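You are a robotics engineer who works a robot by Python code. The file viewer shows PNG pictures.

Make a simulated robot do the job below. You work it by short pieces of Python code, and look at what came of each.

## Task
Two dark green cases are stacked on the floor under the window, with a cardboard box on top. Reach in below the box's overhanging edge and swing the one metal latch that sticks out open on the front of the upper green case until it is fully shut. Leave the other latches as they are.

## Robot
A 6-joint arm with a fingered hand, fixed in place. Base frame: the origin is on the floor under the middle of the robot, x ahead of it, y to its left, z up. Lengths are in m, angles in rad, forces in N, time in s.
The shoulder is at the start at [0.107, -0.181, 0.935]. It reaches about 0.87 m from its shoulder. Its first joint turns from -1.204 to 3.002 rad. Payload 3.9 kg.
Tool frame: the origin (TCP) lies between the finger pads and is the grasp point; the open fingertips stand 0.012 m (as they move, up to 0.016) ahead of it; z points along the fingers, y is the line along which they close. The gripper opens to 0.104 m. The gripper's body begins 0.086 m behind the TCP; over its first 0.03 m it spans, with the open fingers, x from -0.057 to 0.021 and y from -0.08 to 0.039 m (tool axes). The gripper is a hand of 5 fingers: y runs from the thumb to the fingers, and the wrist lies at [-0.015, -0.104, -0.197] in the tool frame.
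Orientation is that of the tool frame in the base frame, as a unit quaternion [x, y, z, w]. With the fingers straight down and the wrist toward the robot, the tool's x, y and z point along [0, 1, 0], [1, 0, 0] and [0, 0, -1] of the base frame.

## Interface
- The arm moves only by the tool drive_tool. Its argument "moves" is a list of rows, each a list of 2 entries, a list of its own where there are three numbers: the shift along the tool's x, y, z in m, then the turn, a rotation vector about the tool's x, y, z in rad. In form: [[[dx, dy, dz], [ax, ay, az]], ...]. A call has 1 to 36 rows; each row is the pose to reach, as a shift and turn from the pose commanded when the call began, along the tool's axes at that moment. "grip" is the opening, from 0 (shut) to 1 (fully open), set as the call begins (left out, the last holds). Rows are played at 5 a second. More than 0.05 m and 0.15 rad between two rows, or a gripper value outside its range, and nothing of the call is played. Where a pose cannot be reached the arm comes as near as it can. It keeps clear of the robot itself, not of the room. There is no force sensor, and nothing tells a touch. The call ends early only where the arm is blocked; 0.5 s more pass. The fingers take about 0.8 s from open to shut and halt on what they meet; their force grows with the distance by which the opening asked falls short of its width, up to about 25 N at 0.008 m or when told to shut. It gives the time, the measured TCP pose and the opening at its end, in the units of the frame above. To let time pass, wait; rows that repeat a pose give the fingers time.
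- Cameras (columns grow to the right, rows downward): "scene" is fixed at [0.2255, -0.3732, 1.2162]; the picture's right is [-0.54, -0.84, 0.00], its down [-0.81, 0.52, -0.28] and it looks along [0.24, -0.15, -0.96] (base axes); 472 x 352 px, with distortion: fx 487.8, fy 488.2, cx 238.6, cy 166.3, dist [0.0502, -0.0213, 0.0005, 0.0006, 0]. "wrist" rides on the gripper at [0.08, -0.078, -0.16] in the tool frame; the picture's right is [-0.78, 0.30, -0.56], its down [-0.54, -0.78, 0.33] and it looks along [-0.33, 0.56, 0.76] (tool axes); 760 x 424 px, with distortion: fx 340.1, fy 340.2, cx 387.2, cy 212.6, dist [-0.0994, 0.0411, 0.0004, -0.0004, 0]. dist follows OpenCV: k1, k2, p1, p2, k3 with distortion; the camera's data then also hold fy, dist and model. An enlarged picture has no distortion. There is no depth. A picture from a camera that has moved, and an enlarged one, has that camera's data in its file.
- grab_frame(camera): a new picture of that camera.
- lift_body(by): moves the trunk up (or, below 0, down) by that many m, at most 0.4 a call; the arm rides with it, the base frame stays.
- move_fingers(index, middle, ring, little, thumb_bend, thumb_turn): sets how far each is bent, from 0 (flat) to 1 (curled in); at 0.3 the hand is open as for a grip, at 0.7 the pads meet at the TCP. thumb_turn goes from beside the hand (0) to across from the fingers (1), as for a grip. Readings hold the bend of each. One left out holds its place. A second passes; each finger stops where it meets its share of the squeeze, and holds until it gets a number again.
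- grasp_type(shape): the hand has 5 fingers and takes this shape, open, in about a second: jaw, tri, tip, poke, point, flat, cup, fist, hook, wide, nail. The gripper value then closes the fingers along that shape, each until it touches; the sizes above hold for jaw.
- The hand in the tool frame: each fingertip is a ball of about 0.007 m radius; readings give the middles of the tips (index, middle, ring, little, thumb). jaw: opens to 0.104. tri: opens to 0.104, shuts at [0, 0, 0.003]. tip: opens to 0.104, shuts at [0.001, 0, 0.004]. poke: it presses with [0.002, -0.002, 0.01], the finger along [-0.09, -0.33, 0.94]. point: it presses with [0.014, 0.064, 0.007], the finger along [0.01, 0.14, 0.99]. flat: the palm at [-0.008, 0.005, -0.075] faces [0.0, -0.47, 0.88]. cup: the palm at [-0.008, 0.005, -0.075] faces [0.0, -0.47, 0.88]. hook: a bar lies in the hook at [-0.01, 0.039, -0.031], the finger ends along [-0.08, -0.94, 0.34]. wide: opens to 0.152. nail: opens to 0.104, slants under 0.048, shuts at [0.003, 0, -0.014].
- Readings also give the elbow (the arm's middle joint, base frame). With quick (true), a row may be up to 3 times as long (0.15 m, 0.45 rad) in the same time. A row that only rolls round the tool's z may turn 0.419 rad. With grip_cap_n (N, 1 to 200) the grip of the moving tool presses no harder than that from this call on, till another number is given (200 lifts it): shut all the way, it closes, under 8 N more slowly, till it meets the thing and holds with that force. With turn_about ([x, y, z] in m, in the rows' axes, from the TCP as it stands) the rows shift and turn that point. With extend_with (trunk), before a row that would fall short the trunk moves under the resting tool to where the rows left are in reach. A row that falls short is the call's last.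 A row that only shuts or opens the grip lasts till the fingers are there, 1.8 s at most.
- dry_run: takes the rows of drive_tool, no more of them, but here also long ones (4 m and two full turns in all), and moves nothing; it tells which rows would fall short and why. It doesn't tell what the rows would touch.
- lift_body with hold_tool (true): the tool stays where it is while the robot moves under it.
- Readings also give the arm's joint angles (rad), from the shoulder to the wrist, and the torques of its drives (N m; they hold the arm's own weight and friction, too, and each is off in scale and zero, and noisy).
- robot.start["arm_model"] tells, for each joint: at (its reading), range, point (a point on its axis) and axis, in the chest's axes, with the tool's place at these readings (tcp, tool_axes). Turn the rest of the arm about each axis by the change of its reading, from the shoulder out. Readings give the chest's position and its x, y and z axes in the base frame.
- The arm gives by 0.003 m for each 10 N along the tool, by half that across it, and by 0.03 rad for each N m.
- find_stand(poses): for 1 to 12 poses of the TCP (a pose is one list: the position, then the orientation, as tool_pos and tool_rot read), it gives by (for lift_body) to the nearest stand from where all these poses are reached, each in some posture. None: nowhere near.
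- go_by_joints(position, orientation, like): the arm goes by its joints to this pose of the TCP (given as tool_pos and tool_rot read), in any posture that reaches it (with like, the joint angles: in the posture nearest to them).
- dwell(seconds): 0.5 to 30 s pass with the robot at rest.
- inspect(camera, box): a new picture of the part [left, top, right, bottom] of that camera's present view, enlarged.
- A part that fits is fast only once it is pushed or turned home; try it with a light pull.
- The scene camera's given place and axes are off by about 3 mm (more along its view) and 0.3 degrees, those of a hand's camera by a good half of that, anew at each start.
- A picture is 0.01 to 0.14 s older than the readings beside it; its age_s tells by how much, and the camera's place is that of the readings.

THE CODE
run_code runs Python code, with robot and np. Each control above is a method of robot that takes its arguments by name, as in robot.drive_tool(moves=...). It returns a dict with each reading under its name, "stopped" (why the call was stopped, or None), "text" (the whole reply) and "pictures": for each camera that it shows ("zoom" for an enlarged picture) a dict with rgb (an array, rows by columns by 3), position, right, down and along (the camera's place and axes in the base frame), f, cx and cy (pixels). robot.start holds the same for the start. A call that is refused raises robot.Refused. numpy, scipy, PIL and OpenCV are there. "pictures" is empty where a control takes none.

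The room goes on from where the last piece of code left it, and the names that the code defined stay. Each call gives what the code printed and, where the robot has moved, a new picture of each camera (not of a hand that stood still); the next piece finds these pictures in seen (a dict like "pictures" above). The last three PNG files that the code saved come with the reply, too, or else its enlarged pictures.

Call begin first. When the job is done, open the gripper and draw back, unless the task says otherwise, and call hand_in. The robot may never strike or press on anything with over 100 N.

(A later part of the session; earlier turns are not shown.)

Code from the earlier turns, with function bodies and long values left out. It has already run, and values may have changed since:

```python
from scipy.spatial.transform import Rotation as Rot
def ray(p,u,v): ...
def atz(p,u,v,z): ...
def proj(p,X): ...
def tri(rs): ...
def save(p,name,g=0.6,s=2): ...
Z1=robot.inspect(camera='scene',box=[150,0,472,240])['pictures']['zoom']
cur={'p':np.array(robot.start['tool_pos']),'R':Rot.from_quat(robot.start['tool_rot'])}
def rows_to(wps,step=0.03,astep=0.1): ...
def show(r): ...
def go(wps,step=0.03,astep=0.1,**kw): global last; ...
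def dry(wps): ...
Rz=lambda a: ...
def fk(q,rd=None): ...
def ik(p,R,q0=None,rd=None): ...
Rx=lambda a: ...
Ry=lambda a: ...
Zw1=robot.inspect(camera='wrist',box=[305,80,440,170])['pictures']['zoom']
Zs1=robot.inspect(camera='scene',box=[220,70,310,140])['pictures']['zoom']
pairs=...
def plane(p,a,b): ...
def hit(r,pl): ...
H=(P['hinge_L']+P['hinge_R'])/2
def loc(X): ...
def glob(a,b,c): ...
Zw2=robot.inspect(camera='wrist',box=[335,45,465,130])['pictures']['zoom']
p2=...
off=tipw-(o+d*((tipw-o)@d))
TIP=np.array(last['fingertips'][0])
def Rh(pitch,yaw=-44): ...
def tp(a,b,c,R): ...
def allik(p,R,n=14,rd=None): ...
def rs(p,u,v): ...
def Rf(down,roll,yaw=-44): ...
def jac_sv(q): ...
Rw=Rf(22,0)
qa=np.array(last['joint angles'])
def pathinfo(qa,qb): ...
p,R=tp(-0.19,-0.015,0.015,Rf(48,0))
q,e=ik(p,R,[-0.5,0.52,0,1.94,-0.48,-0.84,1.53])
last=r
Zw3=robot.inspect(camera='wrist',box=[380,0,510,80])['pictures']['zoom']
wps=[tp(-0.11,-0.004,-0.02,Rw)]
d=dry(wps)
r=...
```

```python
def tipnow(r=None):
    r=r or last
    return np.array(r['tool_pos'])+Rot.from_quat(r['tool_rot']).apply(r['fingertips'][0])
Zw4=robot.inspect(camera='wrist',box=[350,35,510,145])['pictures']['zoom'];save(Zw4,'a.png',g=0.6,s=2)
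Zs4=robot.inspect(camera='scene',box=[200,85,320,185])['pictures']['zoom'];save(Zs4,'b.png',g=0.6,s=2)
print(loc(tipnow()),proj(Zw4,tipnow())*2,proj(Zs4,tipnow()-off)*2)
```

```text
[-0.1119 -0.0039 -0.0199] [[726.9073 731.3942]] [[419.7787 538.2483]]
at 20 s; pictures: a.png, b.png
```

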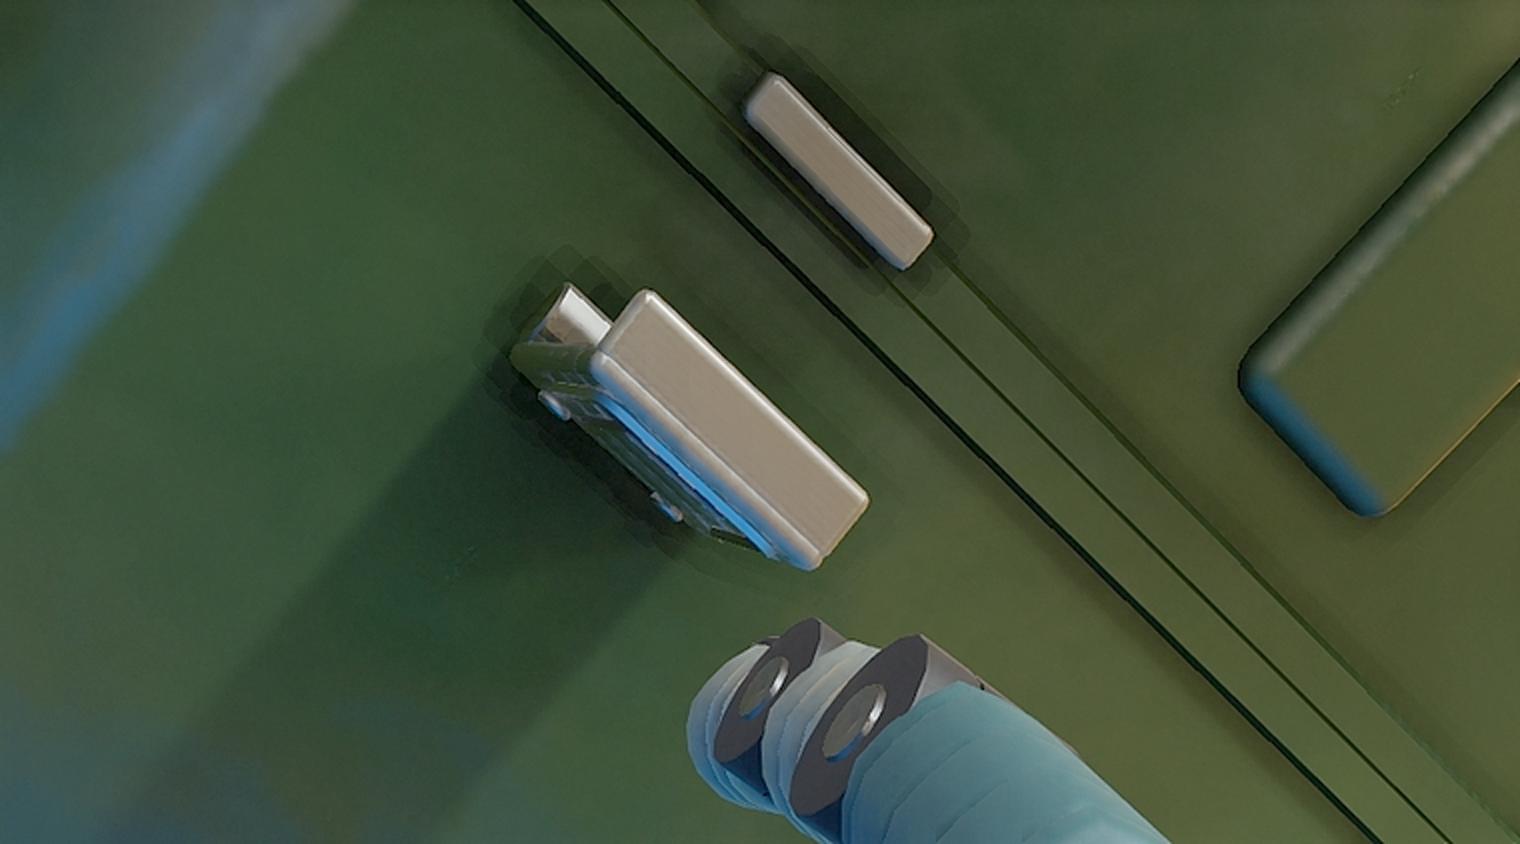

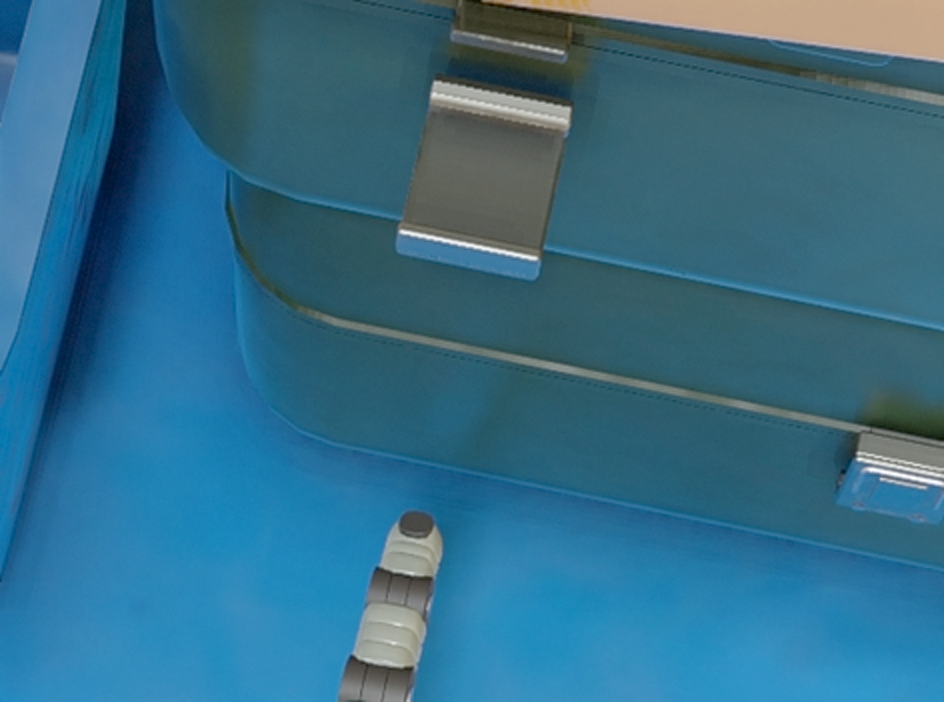

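```python
p4={'lip_top_L':(648,290),'lip_top_R':(868,498),'lip_bot_L':(591,368),'lip_bot_R':(812,569),'hinge_L':(545,312),'keep_top_L':(773,73),'keep_top_R':(933,234),'keep_bot_L':(745,112),'keep_bot_R':(904,268)}
for k in p4:
    a,b=pairs[k];c=p2[k];d=p4[k]
    R1,R2,R3,R4=ray(Zw1,a[0]/2,a[1]/2),rs(Zs1,b[0]/2,b[1]/2),ray(Zw2,c[0]/2,c[1]/2),ray(Zw4,d[0]/2,d[1]/2)
    X,e=tri([R1,R3,R4]);Y,e2=tri([R2,R4])
    print(k,loc(X),np.array(e),loc(Y),np.array(e2))
```

```text
lip_top_L [-0.0381  0.0112  0.0017] [0.0004 0.0002 0.0003] [-0.0424  0.0136  0.0021] [0.0017 0.0017]
lip_top_R [-0.0381 -0.0232  0.0017] [0.0003 0.0003 0.0006] [-0.0426 -0.0211  0.0021] [0.0012 0.0012]
lip_bot_L [-0.0388  0.0111 -0.0082] [0.0001 0.0005 0.0006] [-0.044   0.0136 -0.0076] [0.0019 0.0019]
lip_bot_R [-0.04   -0.0232 -0.0081] [0.0003 0.0003 0.0007] [-0.0444 -0.0211 -0.0075] [0.0013 0.0013]
hinge_L [ 0.0042  0.0107 -0.0089] [0.0003 0.0002 0.0005] [ 0.0003  0.013  -0.0084] [0.002 0.002]
keep_top_L [0.0039 0.0072 0.029 ] [0.0004 0.0002 0.0002] [0.0007 0.0095 0.0291] [0.0019 0.0019]
keep_top_R [ 0.0034 -0.0204  0.0291] [0.0004 0.0002 0.0006] [ 0.     -0.0184  0.0292] [0.0016 0.0016]
keep_bot_L [0.0042 0.0069 0.0238] [0.0001 0.0002 0.0003] [0.0001 0.0094 0.0239] [0.002 0.002]
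keep_bot_R [ 0.0034 -0.0206  0.024 ] [0.0001 0.0004 0.0005] [-0.0002 -0.0184  0.0241] [0.0016 0.0016]
at 20 s; pictures: none, as the robot has not moved
```

```python
HA,HB,HC=0.002,-0.005,-0.009
def arc(phi,r=0.031,d=0.012):
    f=np.radians(phi);return (HA-r*np.cos(f)-d*np.sin(f),HB,HC+r*np.sin(f)-d*np.cos(f))
def look():
    global Zw,Zs
    Zw=robot.inspect(camera='wrist',box=[350,65,510,175])['pictures']['zoom'];save(Zw,'a.png',g=0.6,s=1.5)
    Zs=robot.inspect(camera='scene',box=[215,75,315,150])['pictures']['zoom'];save(Zs,'b.png',g=0.6,s=2)
    print('tip',loc(tipnow()),last['bend'],last['fingertips'][0])
r=go([tp(-0.07,HB,-0.032,Rw),tp(-0.029,HB,-0.032,Rw)],step=0.008)
look()
```

```text
{'stopped': None, 'time_s': 22.6, 'tool_pos': [0.4143, -0.5437, 0.3229], 'tool_rot': [0.894, 0.358, 0.091, 0.255], 'joint angles': [0.115, 0.499, 0.0, 0.915, -1.653, -0.538, 2.588], 'joint torques': [2.08, 14.95, -1.13, 2.21, 0.39, -0.7, 0.06], 'elbow': [0.0561, -0.3375, 0.6473], 'trunk travel left (down, up)': [-0.073, 0.385]}
err [0.0008 0.0001 0.0003] 0.0042
tip [-0.0288 -0.0043 -0.0315] [0.0, 1.0, 1.0, 1.0, 0.29, 0.64] [0.0127, 0.0964, -0.0253]
at 23 s; pictures: scene, wrist, a.png, b.png
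```

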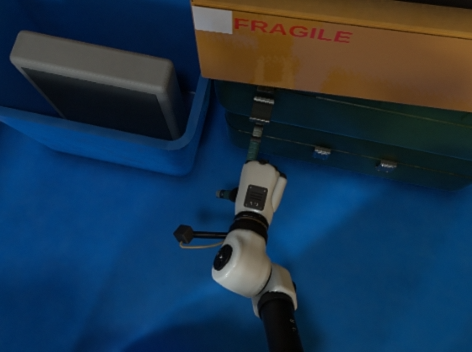

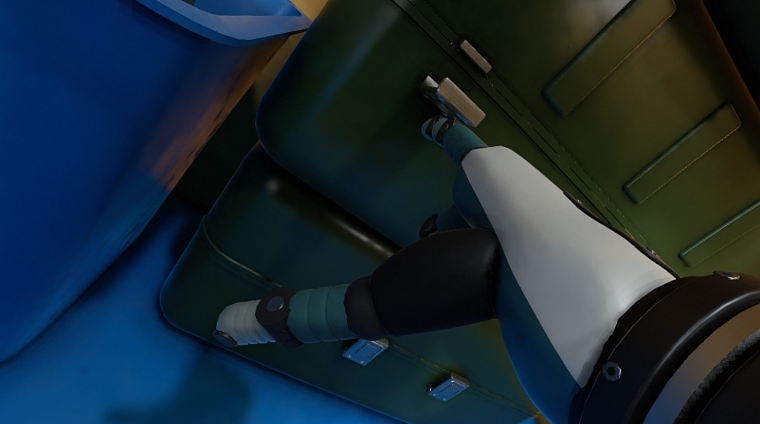

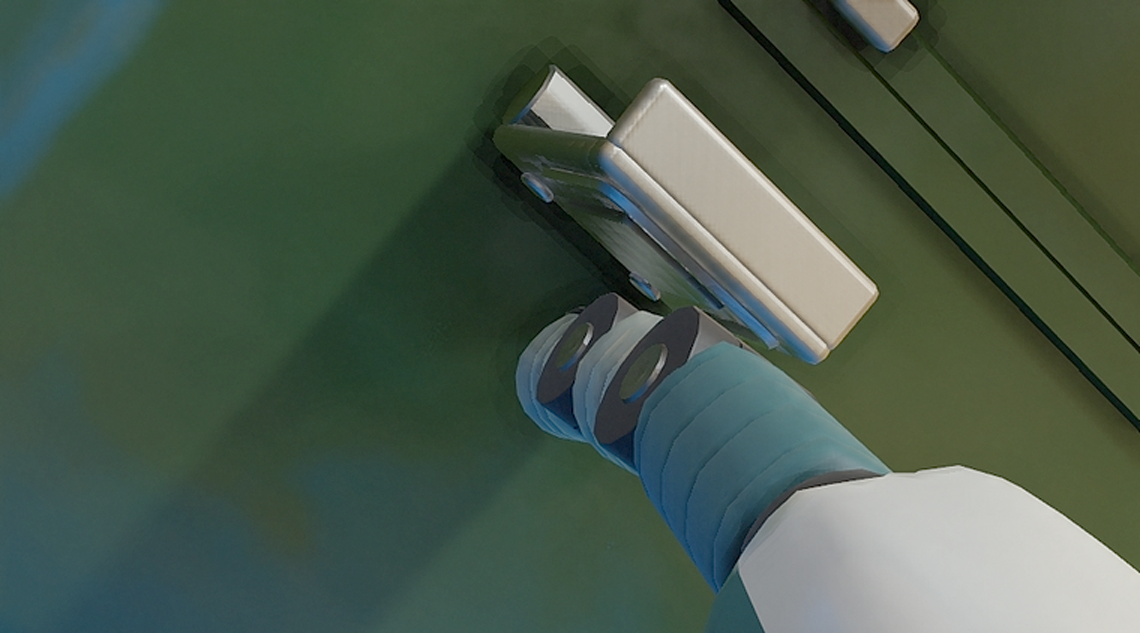

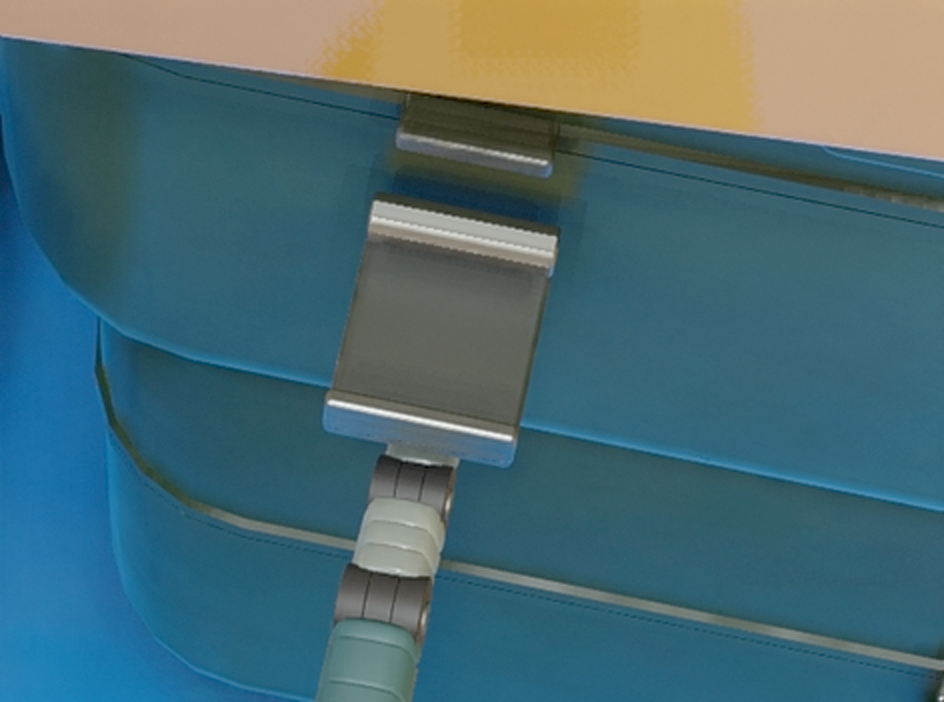

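```python
r=go([tp(*arc(f),Rw) for f in (5,15,25,35,45)],step=0.003)
look()
```

```text
{'stopped': None, 'time_s': 25.5, 'tool_pos': [0.4139, -0.545, 0.3587], 'tool_rot': [0.894, 0.358, 0.09, 0.252], 'joint angles': [0.028, 0.534, 0.0, 1.108, -1.408, -0.557, 2.365], 'joint torques': [1.75, 15.93, -1.15, 2.51, 0.11, -0.69, 0.11], 'elbow': [0.0375, -0.3499, 0.6574], 'trunk travel left (down, up)': [-0.073, 0.385]}
err [ 0.     -0.0008 -0.0004] 0.0022
tip [-0.0275 -0.0068  0.0036] [0.0, 1.0, 1.0, 1.0, 0.29, 0.64] [0.0114, 0.0965, -0.0249]
at 26 s; pictures: scene, wrist, a.png, b.png
```

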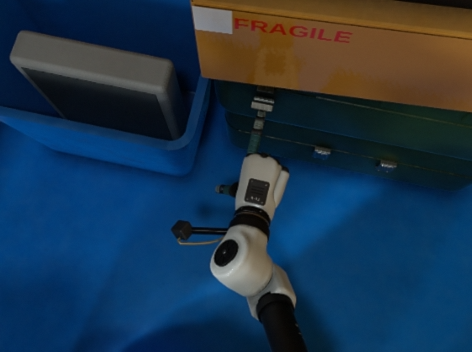

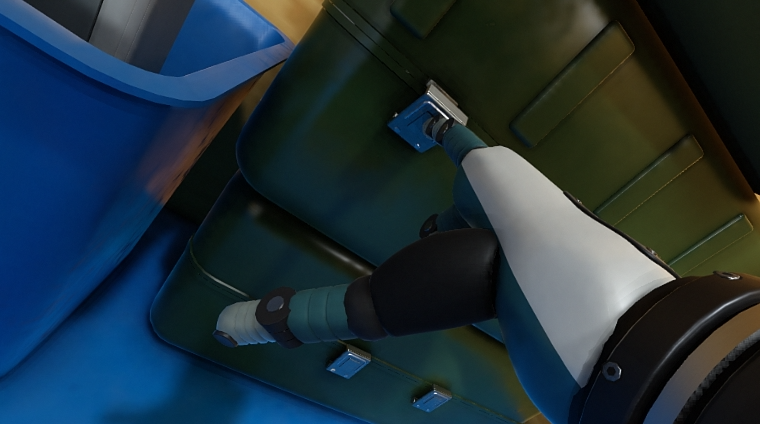

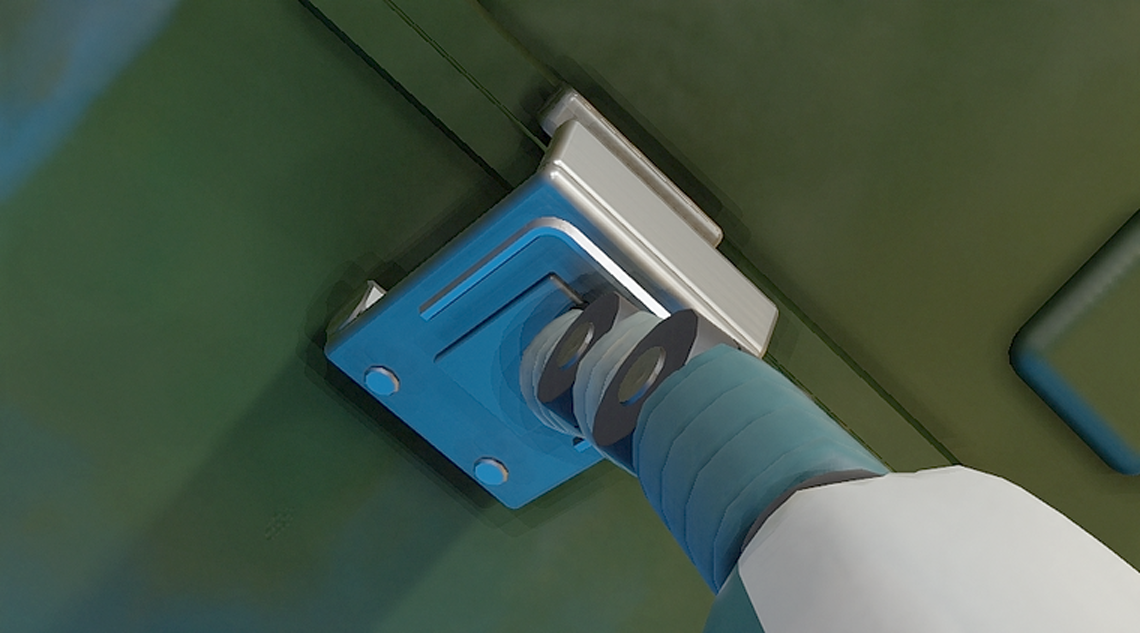

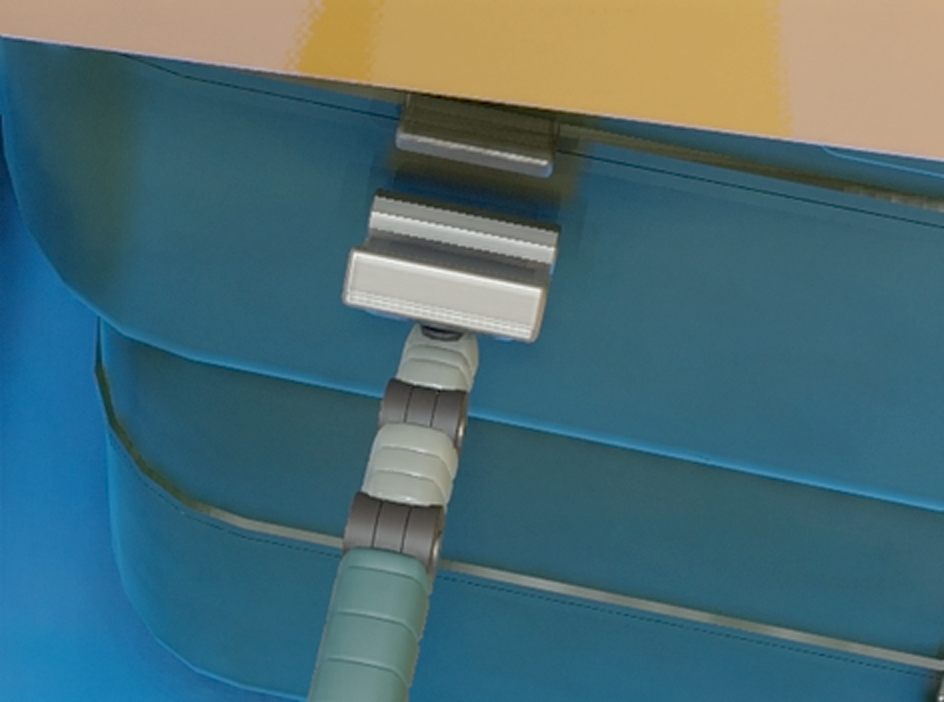

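```python
r=go([tp(*arc(f,r=0.032),Rw) for f in (55,65,75,82)],step=0.002)
look()
```

```text
{'stopped': None, 'time_s': 28.5, 'tool_pos': [0.4247, -0.5541, 0.3745], 'tool_rot': [0.895, 0.358, 0.09, 0.252], 'joint angles': [0.028, 0.56, 0.0, 1.15, -1.312, -0.555, 2.279], 'joint torques': [1.95, 15.92, -1.09, 2.47, -0.04, -0.6, 0.12], 'elbow': [0.0375, -0.357, 0.6634], 'trunk travel left (down, up)': [-0.073, 0.385]}
err [ 0.0007 -0.0001 -0.0012] 0.0027
tip [-0.0133 -0.0059  0.0194] [0.0, 1.0, 1.0, 1.0, 0.29, 0.64] [0.0114, 0.0965, -0.0249]
at 29 s; pictures: scene, wrist, a.png, b.png
```

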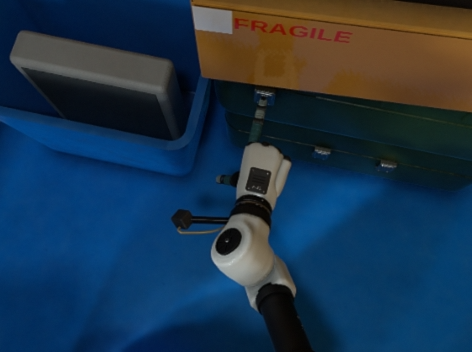

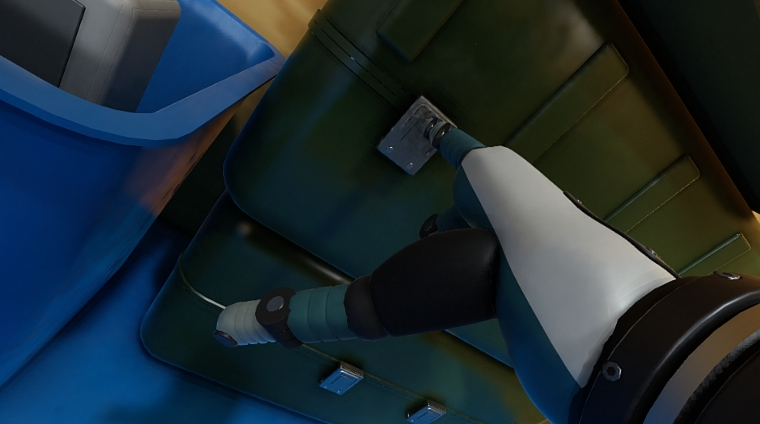

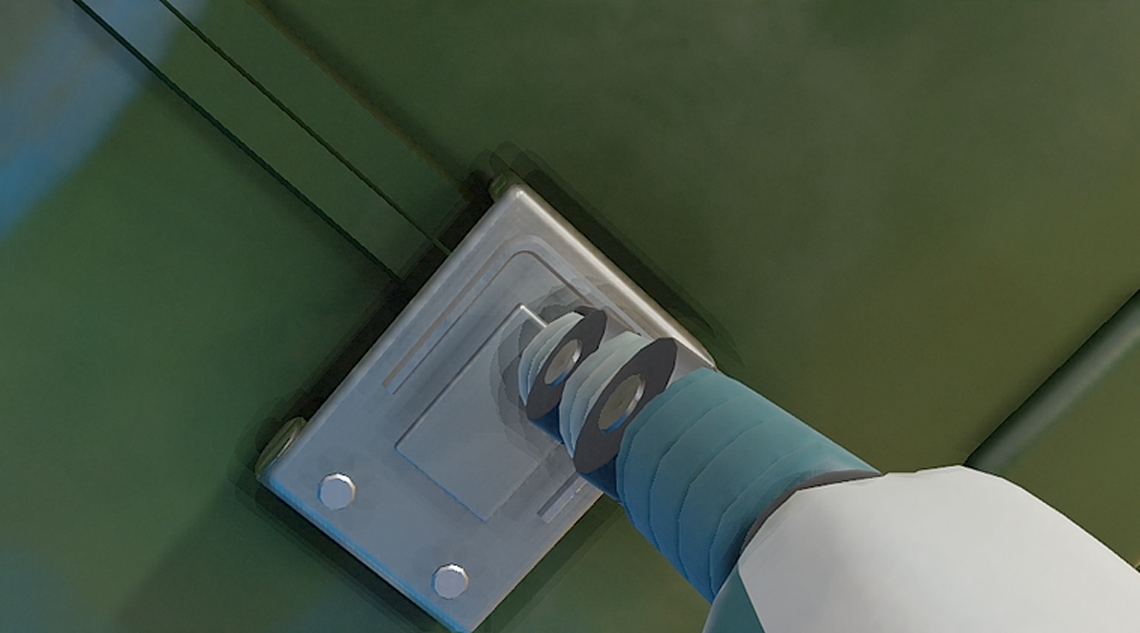

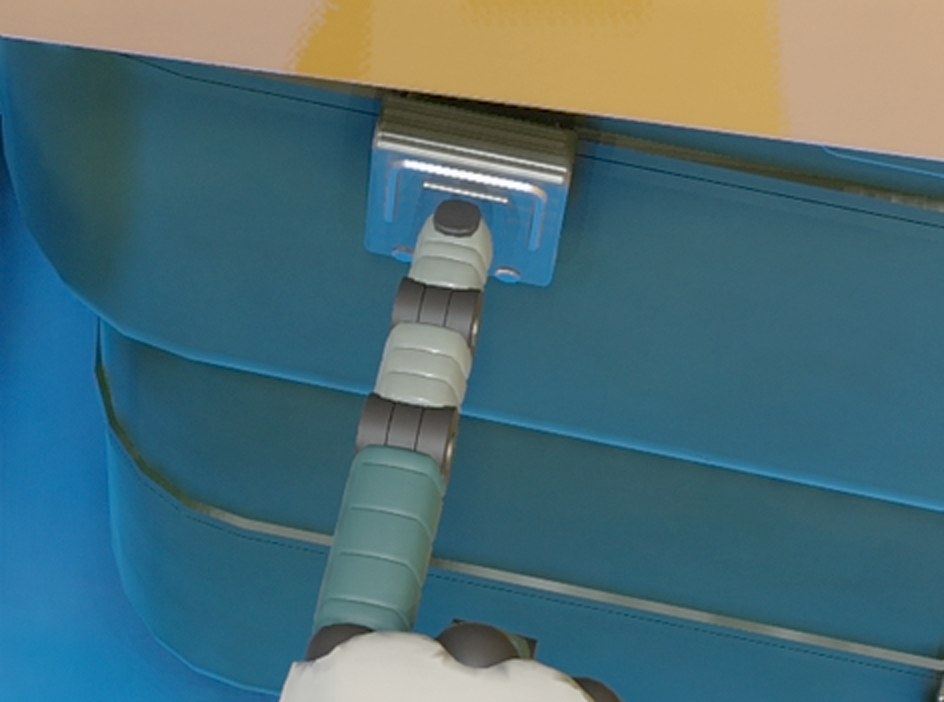

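```python
A,e=tri([ray(Zw,518/1.5,188/1.5),rs(Zs,375/2,141/2)]);B,e2=tri([ray(Zw,264/1.5,480/1.5),rs(Zs,366/2,248/2)])
print(loc(A),loc(B),e,e2,np.degrees(np.arctan2(loc(A)[2]-loc(B)[2],loc(B)[0]-loc(A)[0])))
Zw_a,Zs_a=Zw,Zs
r=go([tp(-0.010,HB,0.0225,Rw)],step=0.001)
look()
```

```text
[-0.0041  0.0133  0.0338] [-0.0045  0.0137 -0.0122] [np.float64(0.001743856298681658), np.float64(0.001743856298681569)] [np.float64(0.001516239494438147), np.float64(0.0015162394944384166)] 90.59667196990482
{'stopped': None, 'time_s': 30.0, 'tool_pos': [0.4277, -0.5577, 0.3764], 'tool_rot': [0.895, 0.358, 0.09, 0.252], 'joint angles': [0.035, 0.565, 0.0, 1.147, -1.304, -0.55, 2.274], 'joint torques': [2.74, 16.85, -1.05, 2.42, -0.12, -0.63, 0.19], 'elbow': [0.0404, -0.3603, 0.6624], 'trunk travel left (down, up)': [-0.073, 0.385]}
err [ 0.0006 -0.0007 -0.0007] 0.0027
tip [-0.008  -0.0055  0.0231] [0.0, 1.0, 1.0, 1.0, 0.29, 0.64] [0.0123, 0.098, -0.0261]
at 30 s; pictures: scene, wrist, a.png, b.png
```

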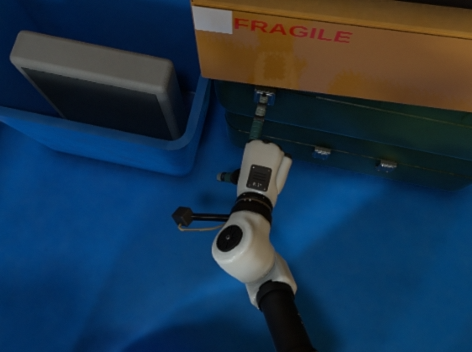

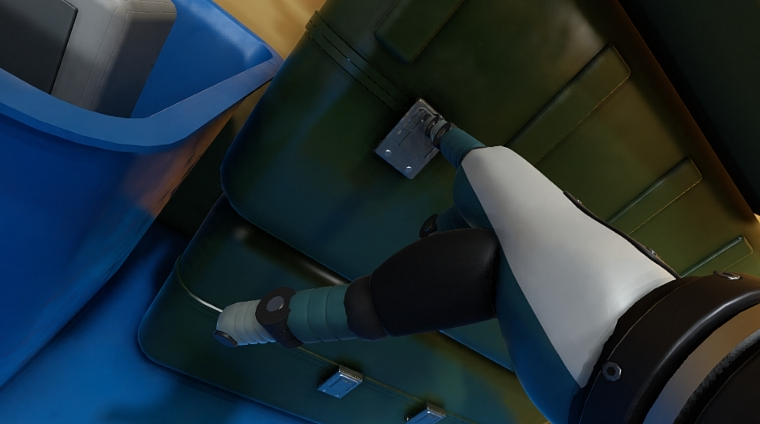

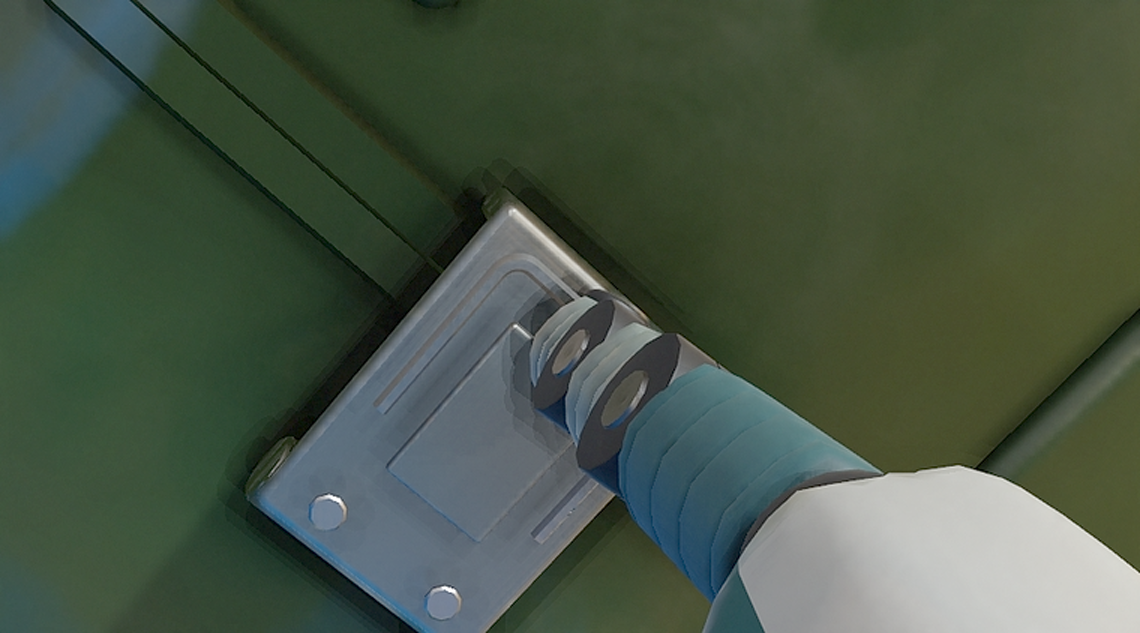

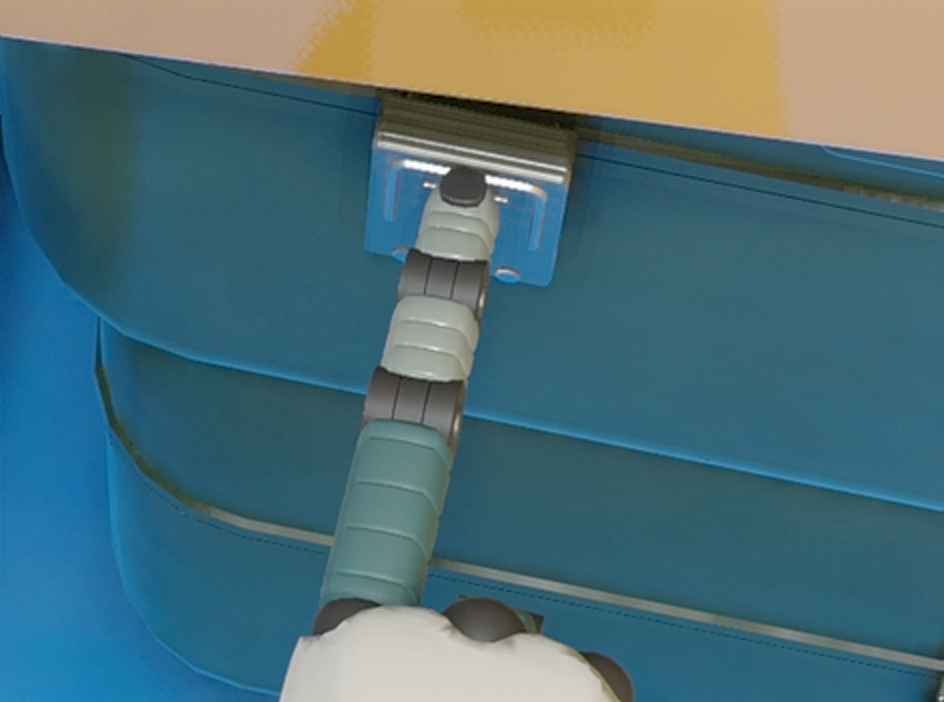

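```python
Zs_b=Zs
r=go([tp(-0.008,HB,0.0225,Rw)],step=0.001)
Zs_c=robot.inspect(camera='scene',box=[215,75,315,150])['pictures']['zoom'];print(loc(tipnow()),last['fingertips'][0])
r=go([tp(-0.03,HB,0.021,Rw),tp(-0.10,HB,0.02,Rw)],step=0.008)
r=robot.dwell(seconds=2);last=r
Zs_d=robot.inspect(camera='scene',box=[215,75,315,150])['pictures']['zoom']
ims=[z['rgb'][30:160,160:310] for z in (Zs_a,Zs_b,Zs_c,Zs_d)]
save({'rgb':np.concatenate(ims,1)},'a.png',g=0.6,s=2.5)
W5=robot.grab_frame(camera='wrist')['pictures']['wrist'];save(W5,'b.png',g=0.6,s=1.5)
```

```text
{'stopped': None, 'time_s': 31.2, 'tool_pos': [0.4283, -0.5581, 0.3772], 'tool_rot': [0.894, 0.358, 0.091, 0.254], 'joint angles': [0.038, 0.567, 0.0, 1.14, -1.314, -0.55, 2.285], 'joint torques': [3.24, 16.84, -1.09, 2.28, 0.16, -0.52, 0.07], 'elbow': [0.0414, -0.3613, 0.661], 'trunk travel left (down, up)': [-0.073, 0.385]}
err [-0.0003  0.0003  0.0001] 0.0023
[-0.0076 -0.0051  0.0273] [0.0125, 0.0996, -0.0287]
{'stopped': None, 'time_s': 34.0, 'tool_pos': [0.3629, -0.4948, 0.375], 'tool_rot': [0.895, 0.357, 0.091, 0.252], 'joint angles': [-0.182, 0.483, 0.0, 1.372, -1.339, -0.684, 2.265], 'joint torques': [-0.18, 12.13, -1.1, 2.29, -0.3, -0.54, 0.16], 'elbow': [-0.0253, -0.3356, 0.6727], 'trunk travel left (down, up)': [-0.073, 0.385]}
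err [ 0.0005 -0.0003  0.0004] 0.0032
at 36 s; pictures: scene, wrist, a.png, b.png
```

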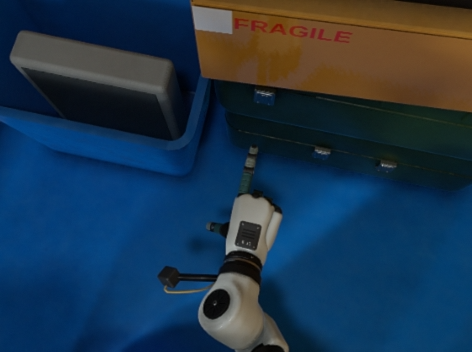

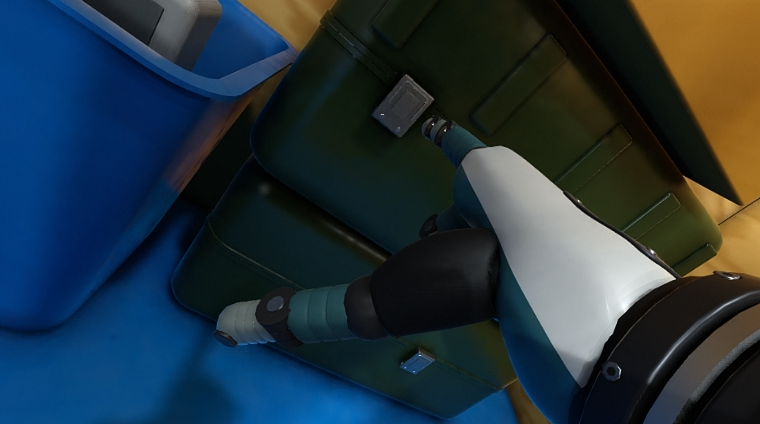

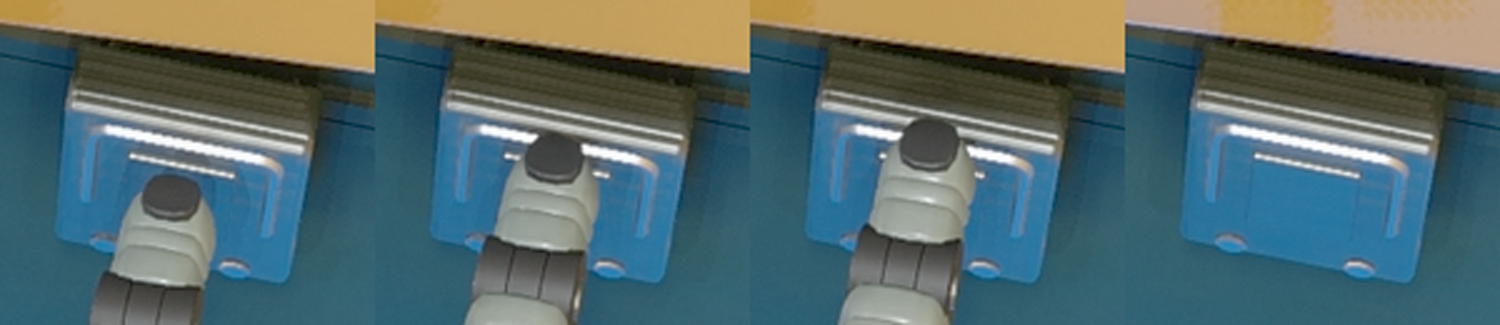

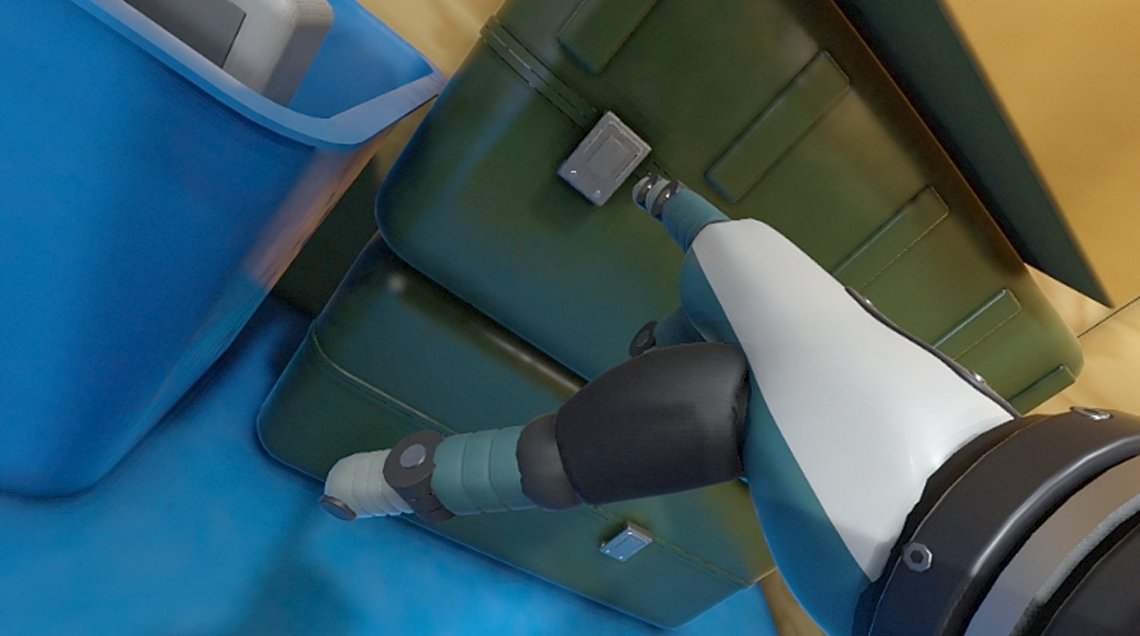

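```python
r=go([tp(-0.19,-0.015,0.03,Rf(48,0))],step=0.02,astep=0.06)
r=robot.grasp_type(shape='jaw');last=r;print(r['width'],r['bend'])
r=robot.dwell(seconds=2);last=r;print(r['width'],r['bend'])
W6=robot.grab_frame(camera='wrist')['pictures']['wrist'];save(W6,'a.png',g=0.6,s=1.5)
Z1b=robot.inspect(camera='scene',box=[150,0,472,240])['pictures']['zoom']
save({'rgb':np.concatenate([Z1['rgb'],Z1b['rgb']],1)},'b.png',g=0.6,s=1.6)
u,v=proj(W6,glob(0,-0.005,0.012))[0]
Zl=robot.inspect(camera='wrist',box=[int(u-65),max(0,int(v-40)),int(u+65),max(0,int(v-40))+80])['pictures']['zoom'];save(Zl,'c.png',g=0.6,s=1.2)
```

```text
{'stopped': None, 'time_s': 38.0, 'tool_pos': [0.2717, -0.4224, 0.4237], 'tool_rot': [0.925, 0.377, -0.003, 0.046], 'joint angles': [-0.546, 0.602, 0.0, 2.026, -0.482, -0.908, 1.595], 'joint torques': [-2.98, 8.86, -1.13, 3.12, -1.06, -0.14, 0.05], 'elbow': [-0.0955, -0.3712, 0.7449], 'trunk travel left (down, up)': [-0.073, 0.385]}
err [-0.0016 -0.      0.0012] 0.0082
0.0952 [0.3, 0.33, 0.37, 0.41, 0.34, 0.97]
0.0983 [0.3, 0.3, 0.3, 0.3, 0.34, 0.97]
at 41 s; pictures: scene, wrist, a.png, b.png, c.png
```

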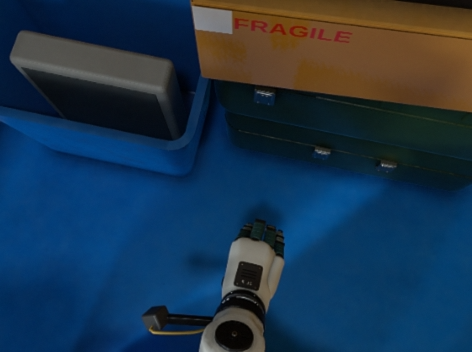

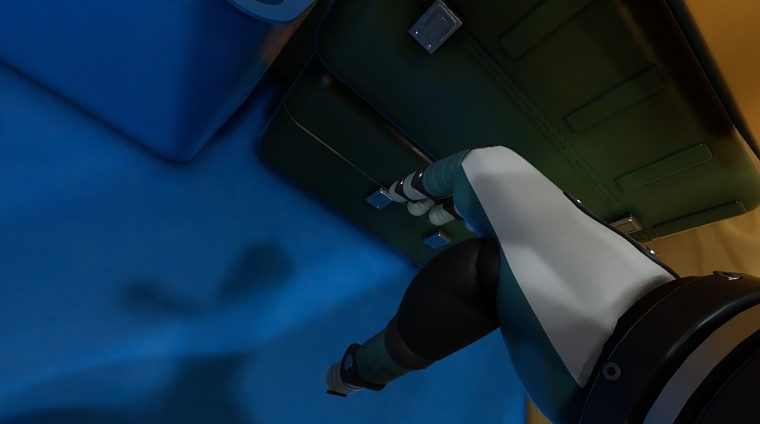

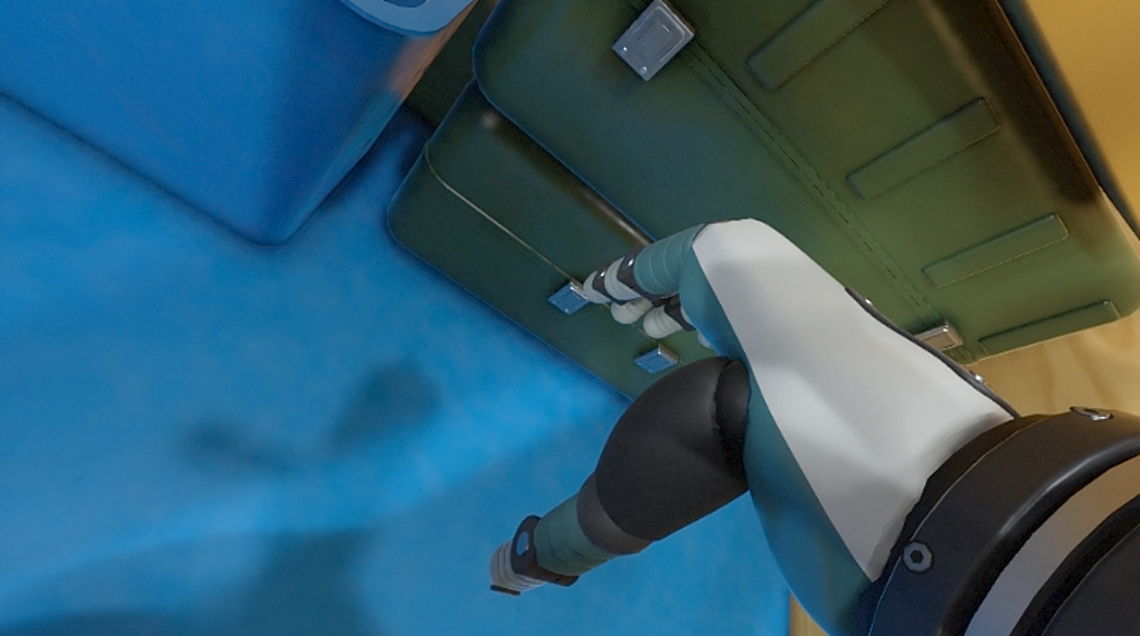

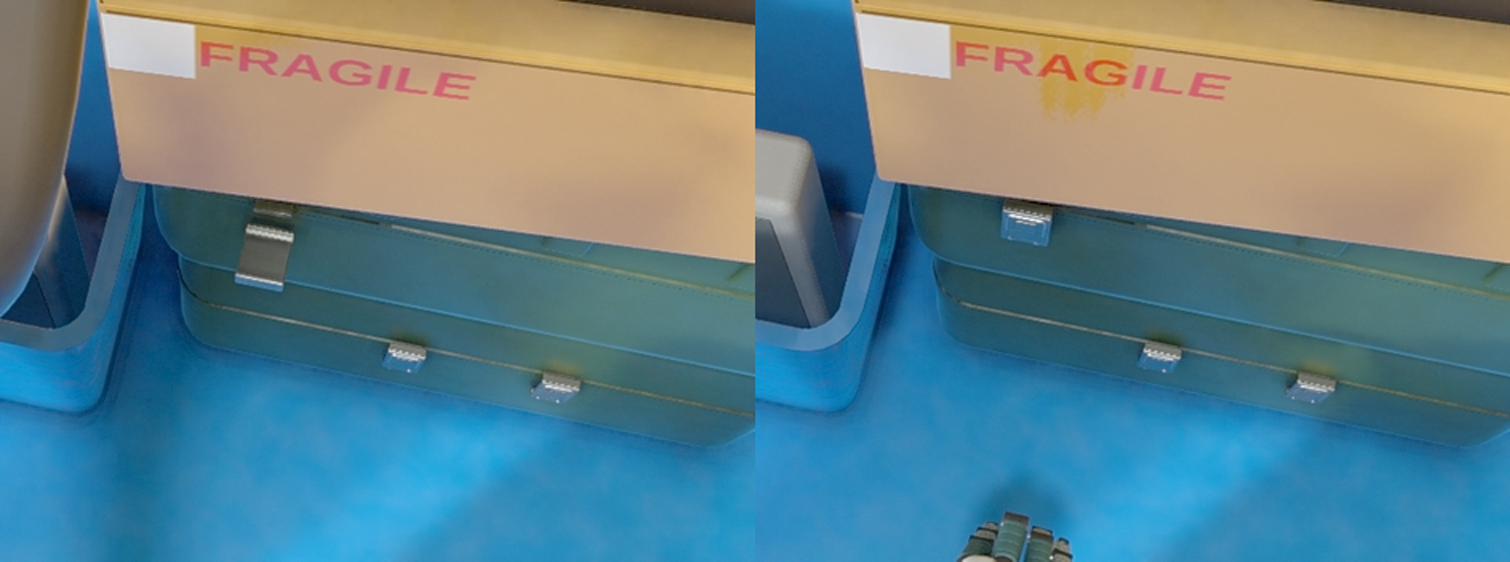

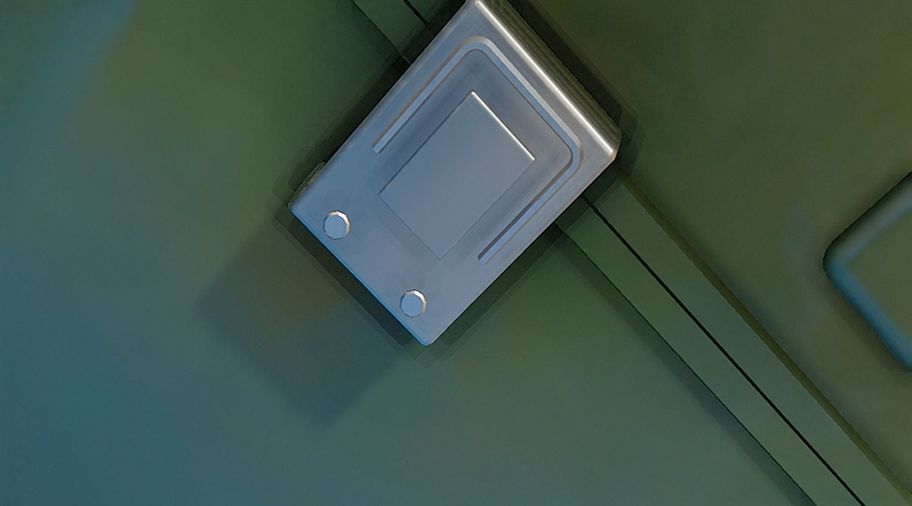

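Request:
hand_in()

```text
Handed in.
```

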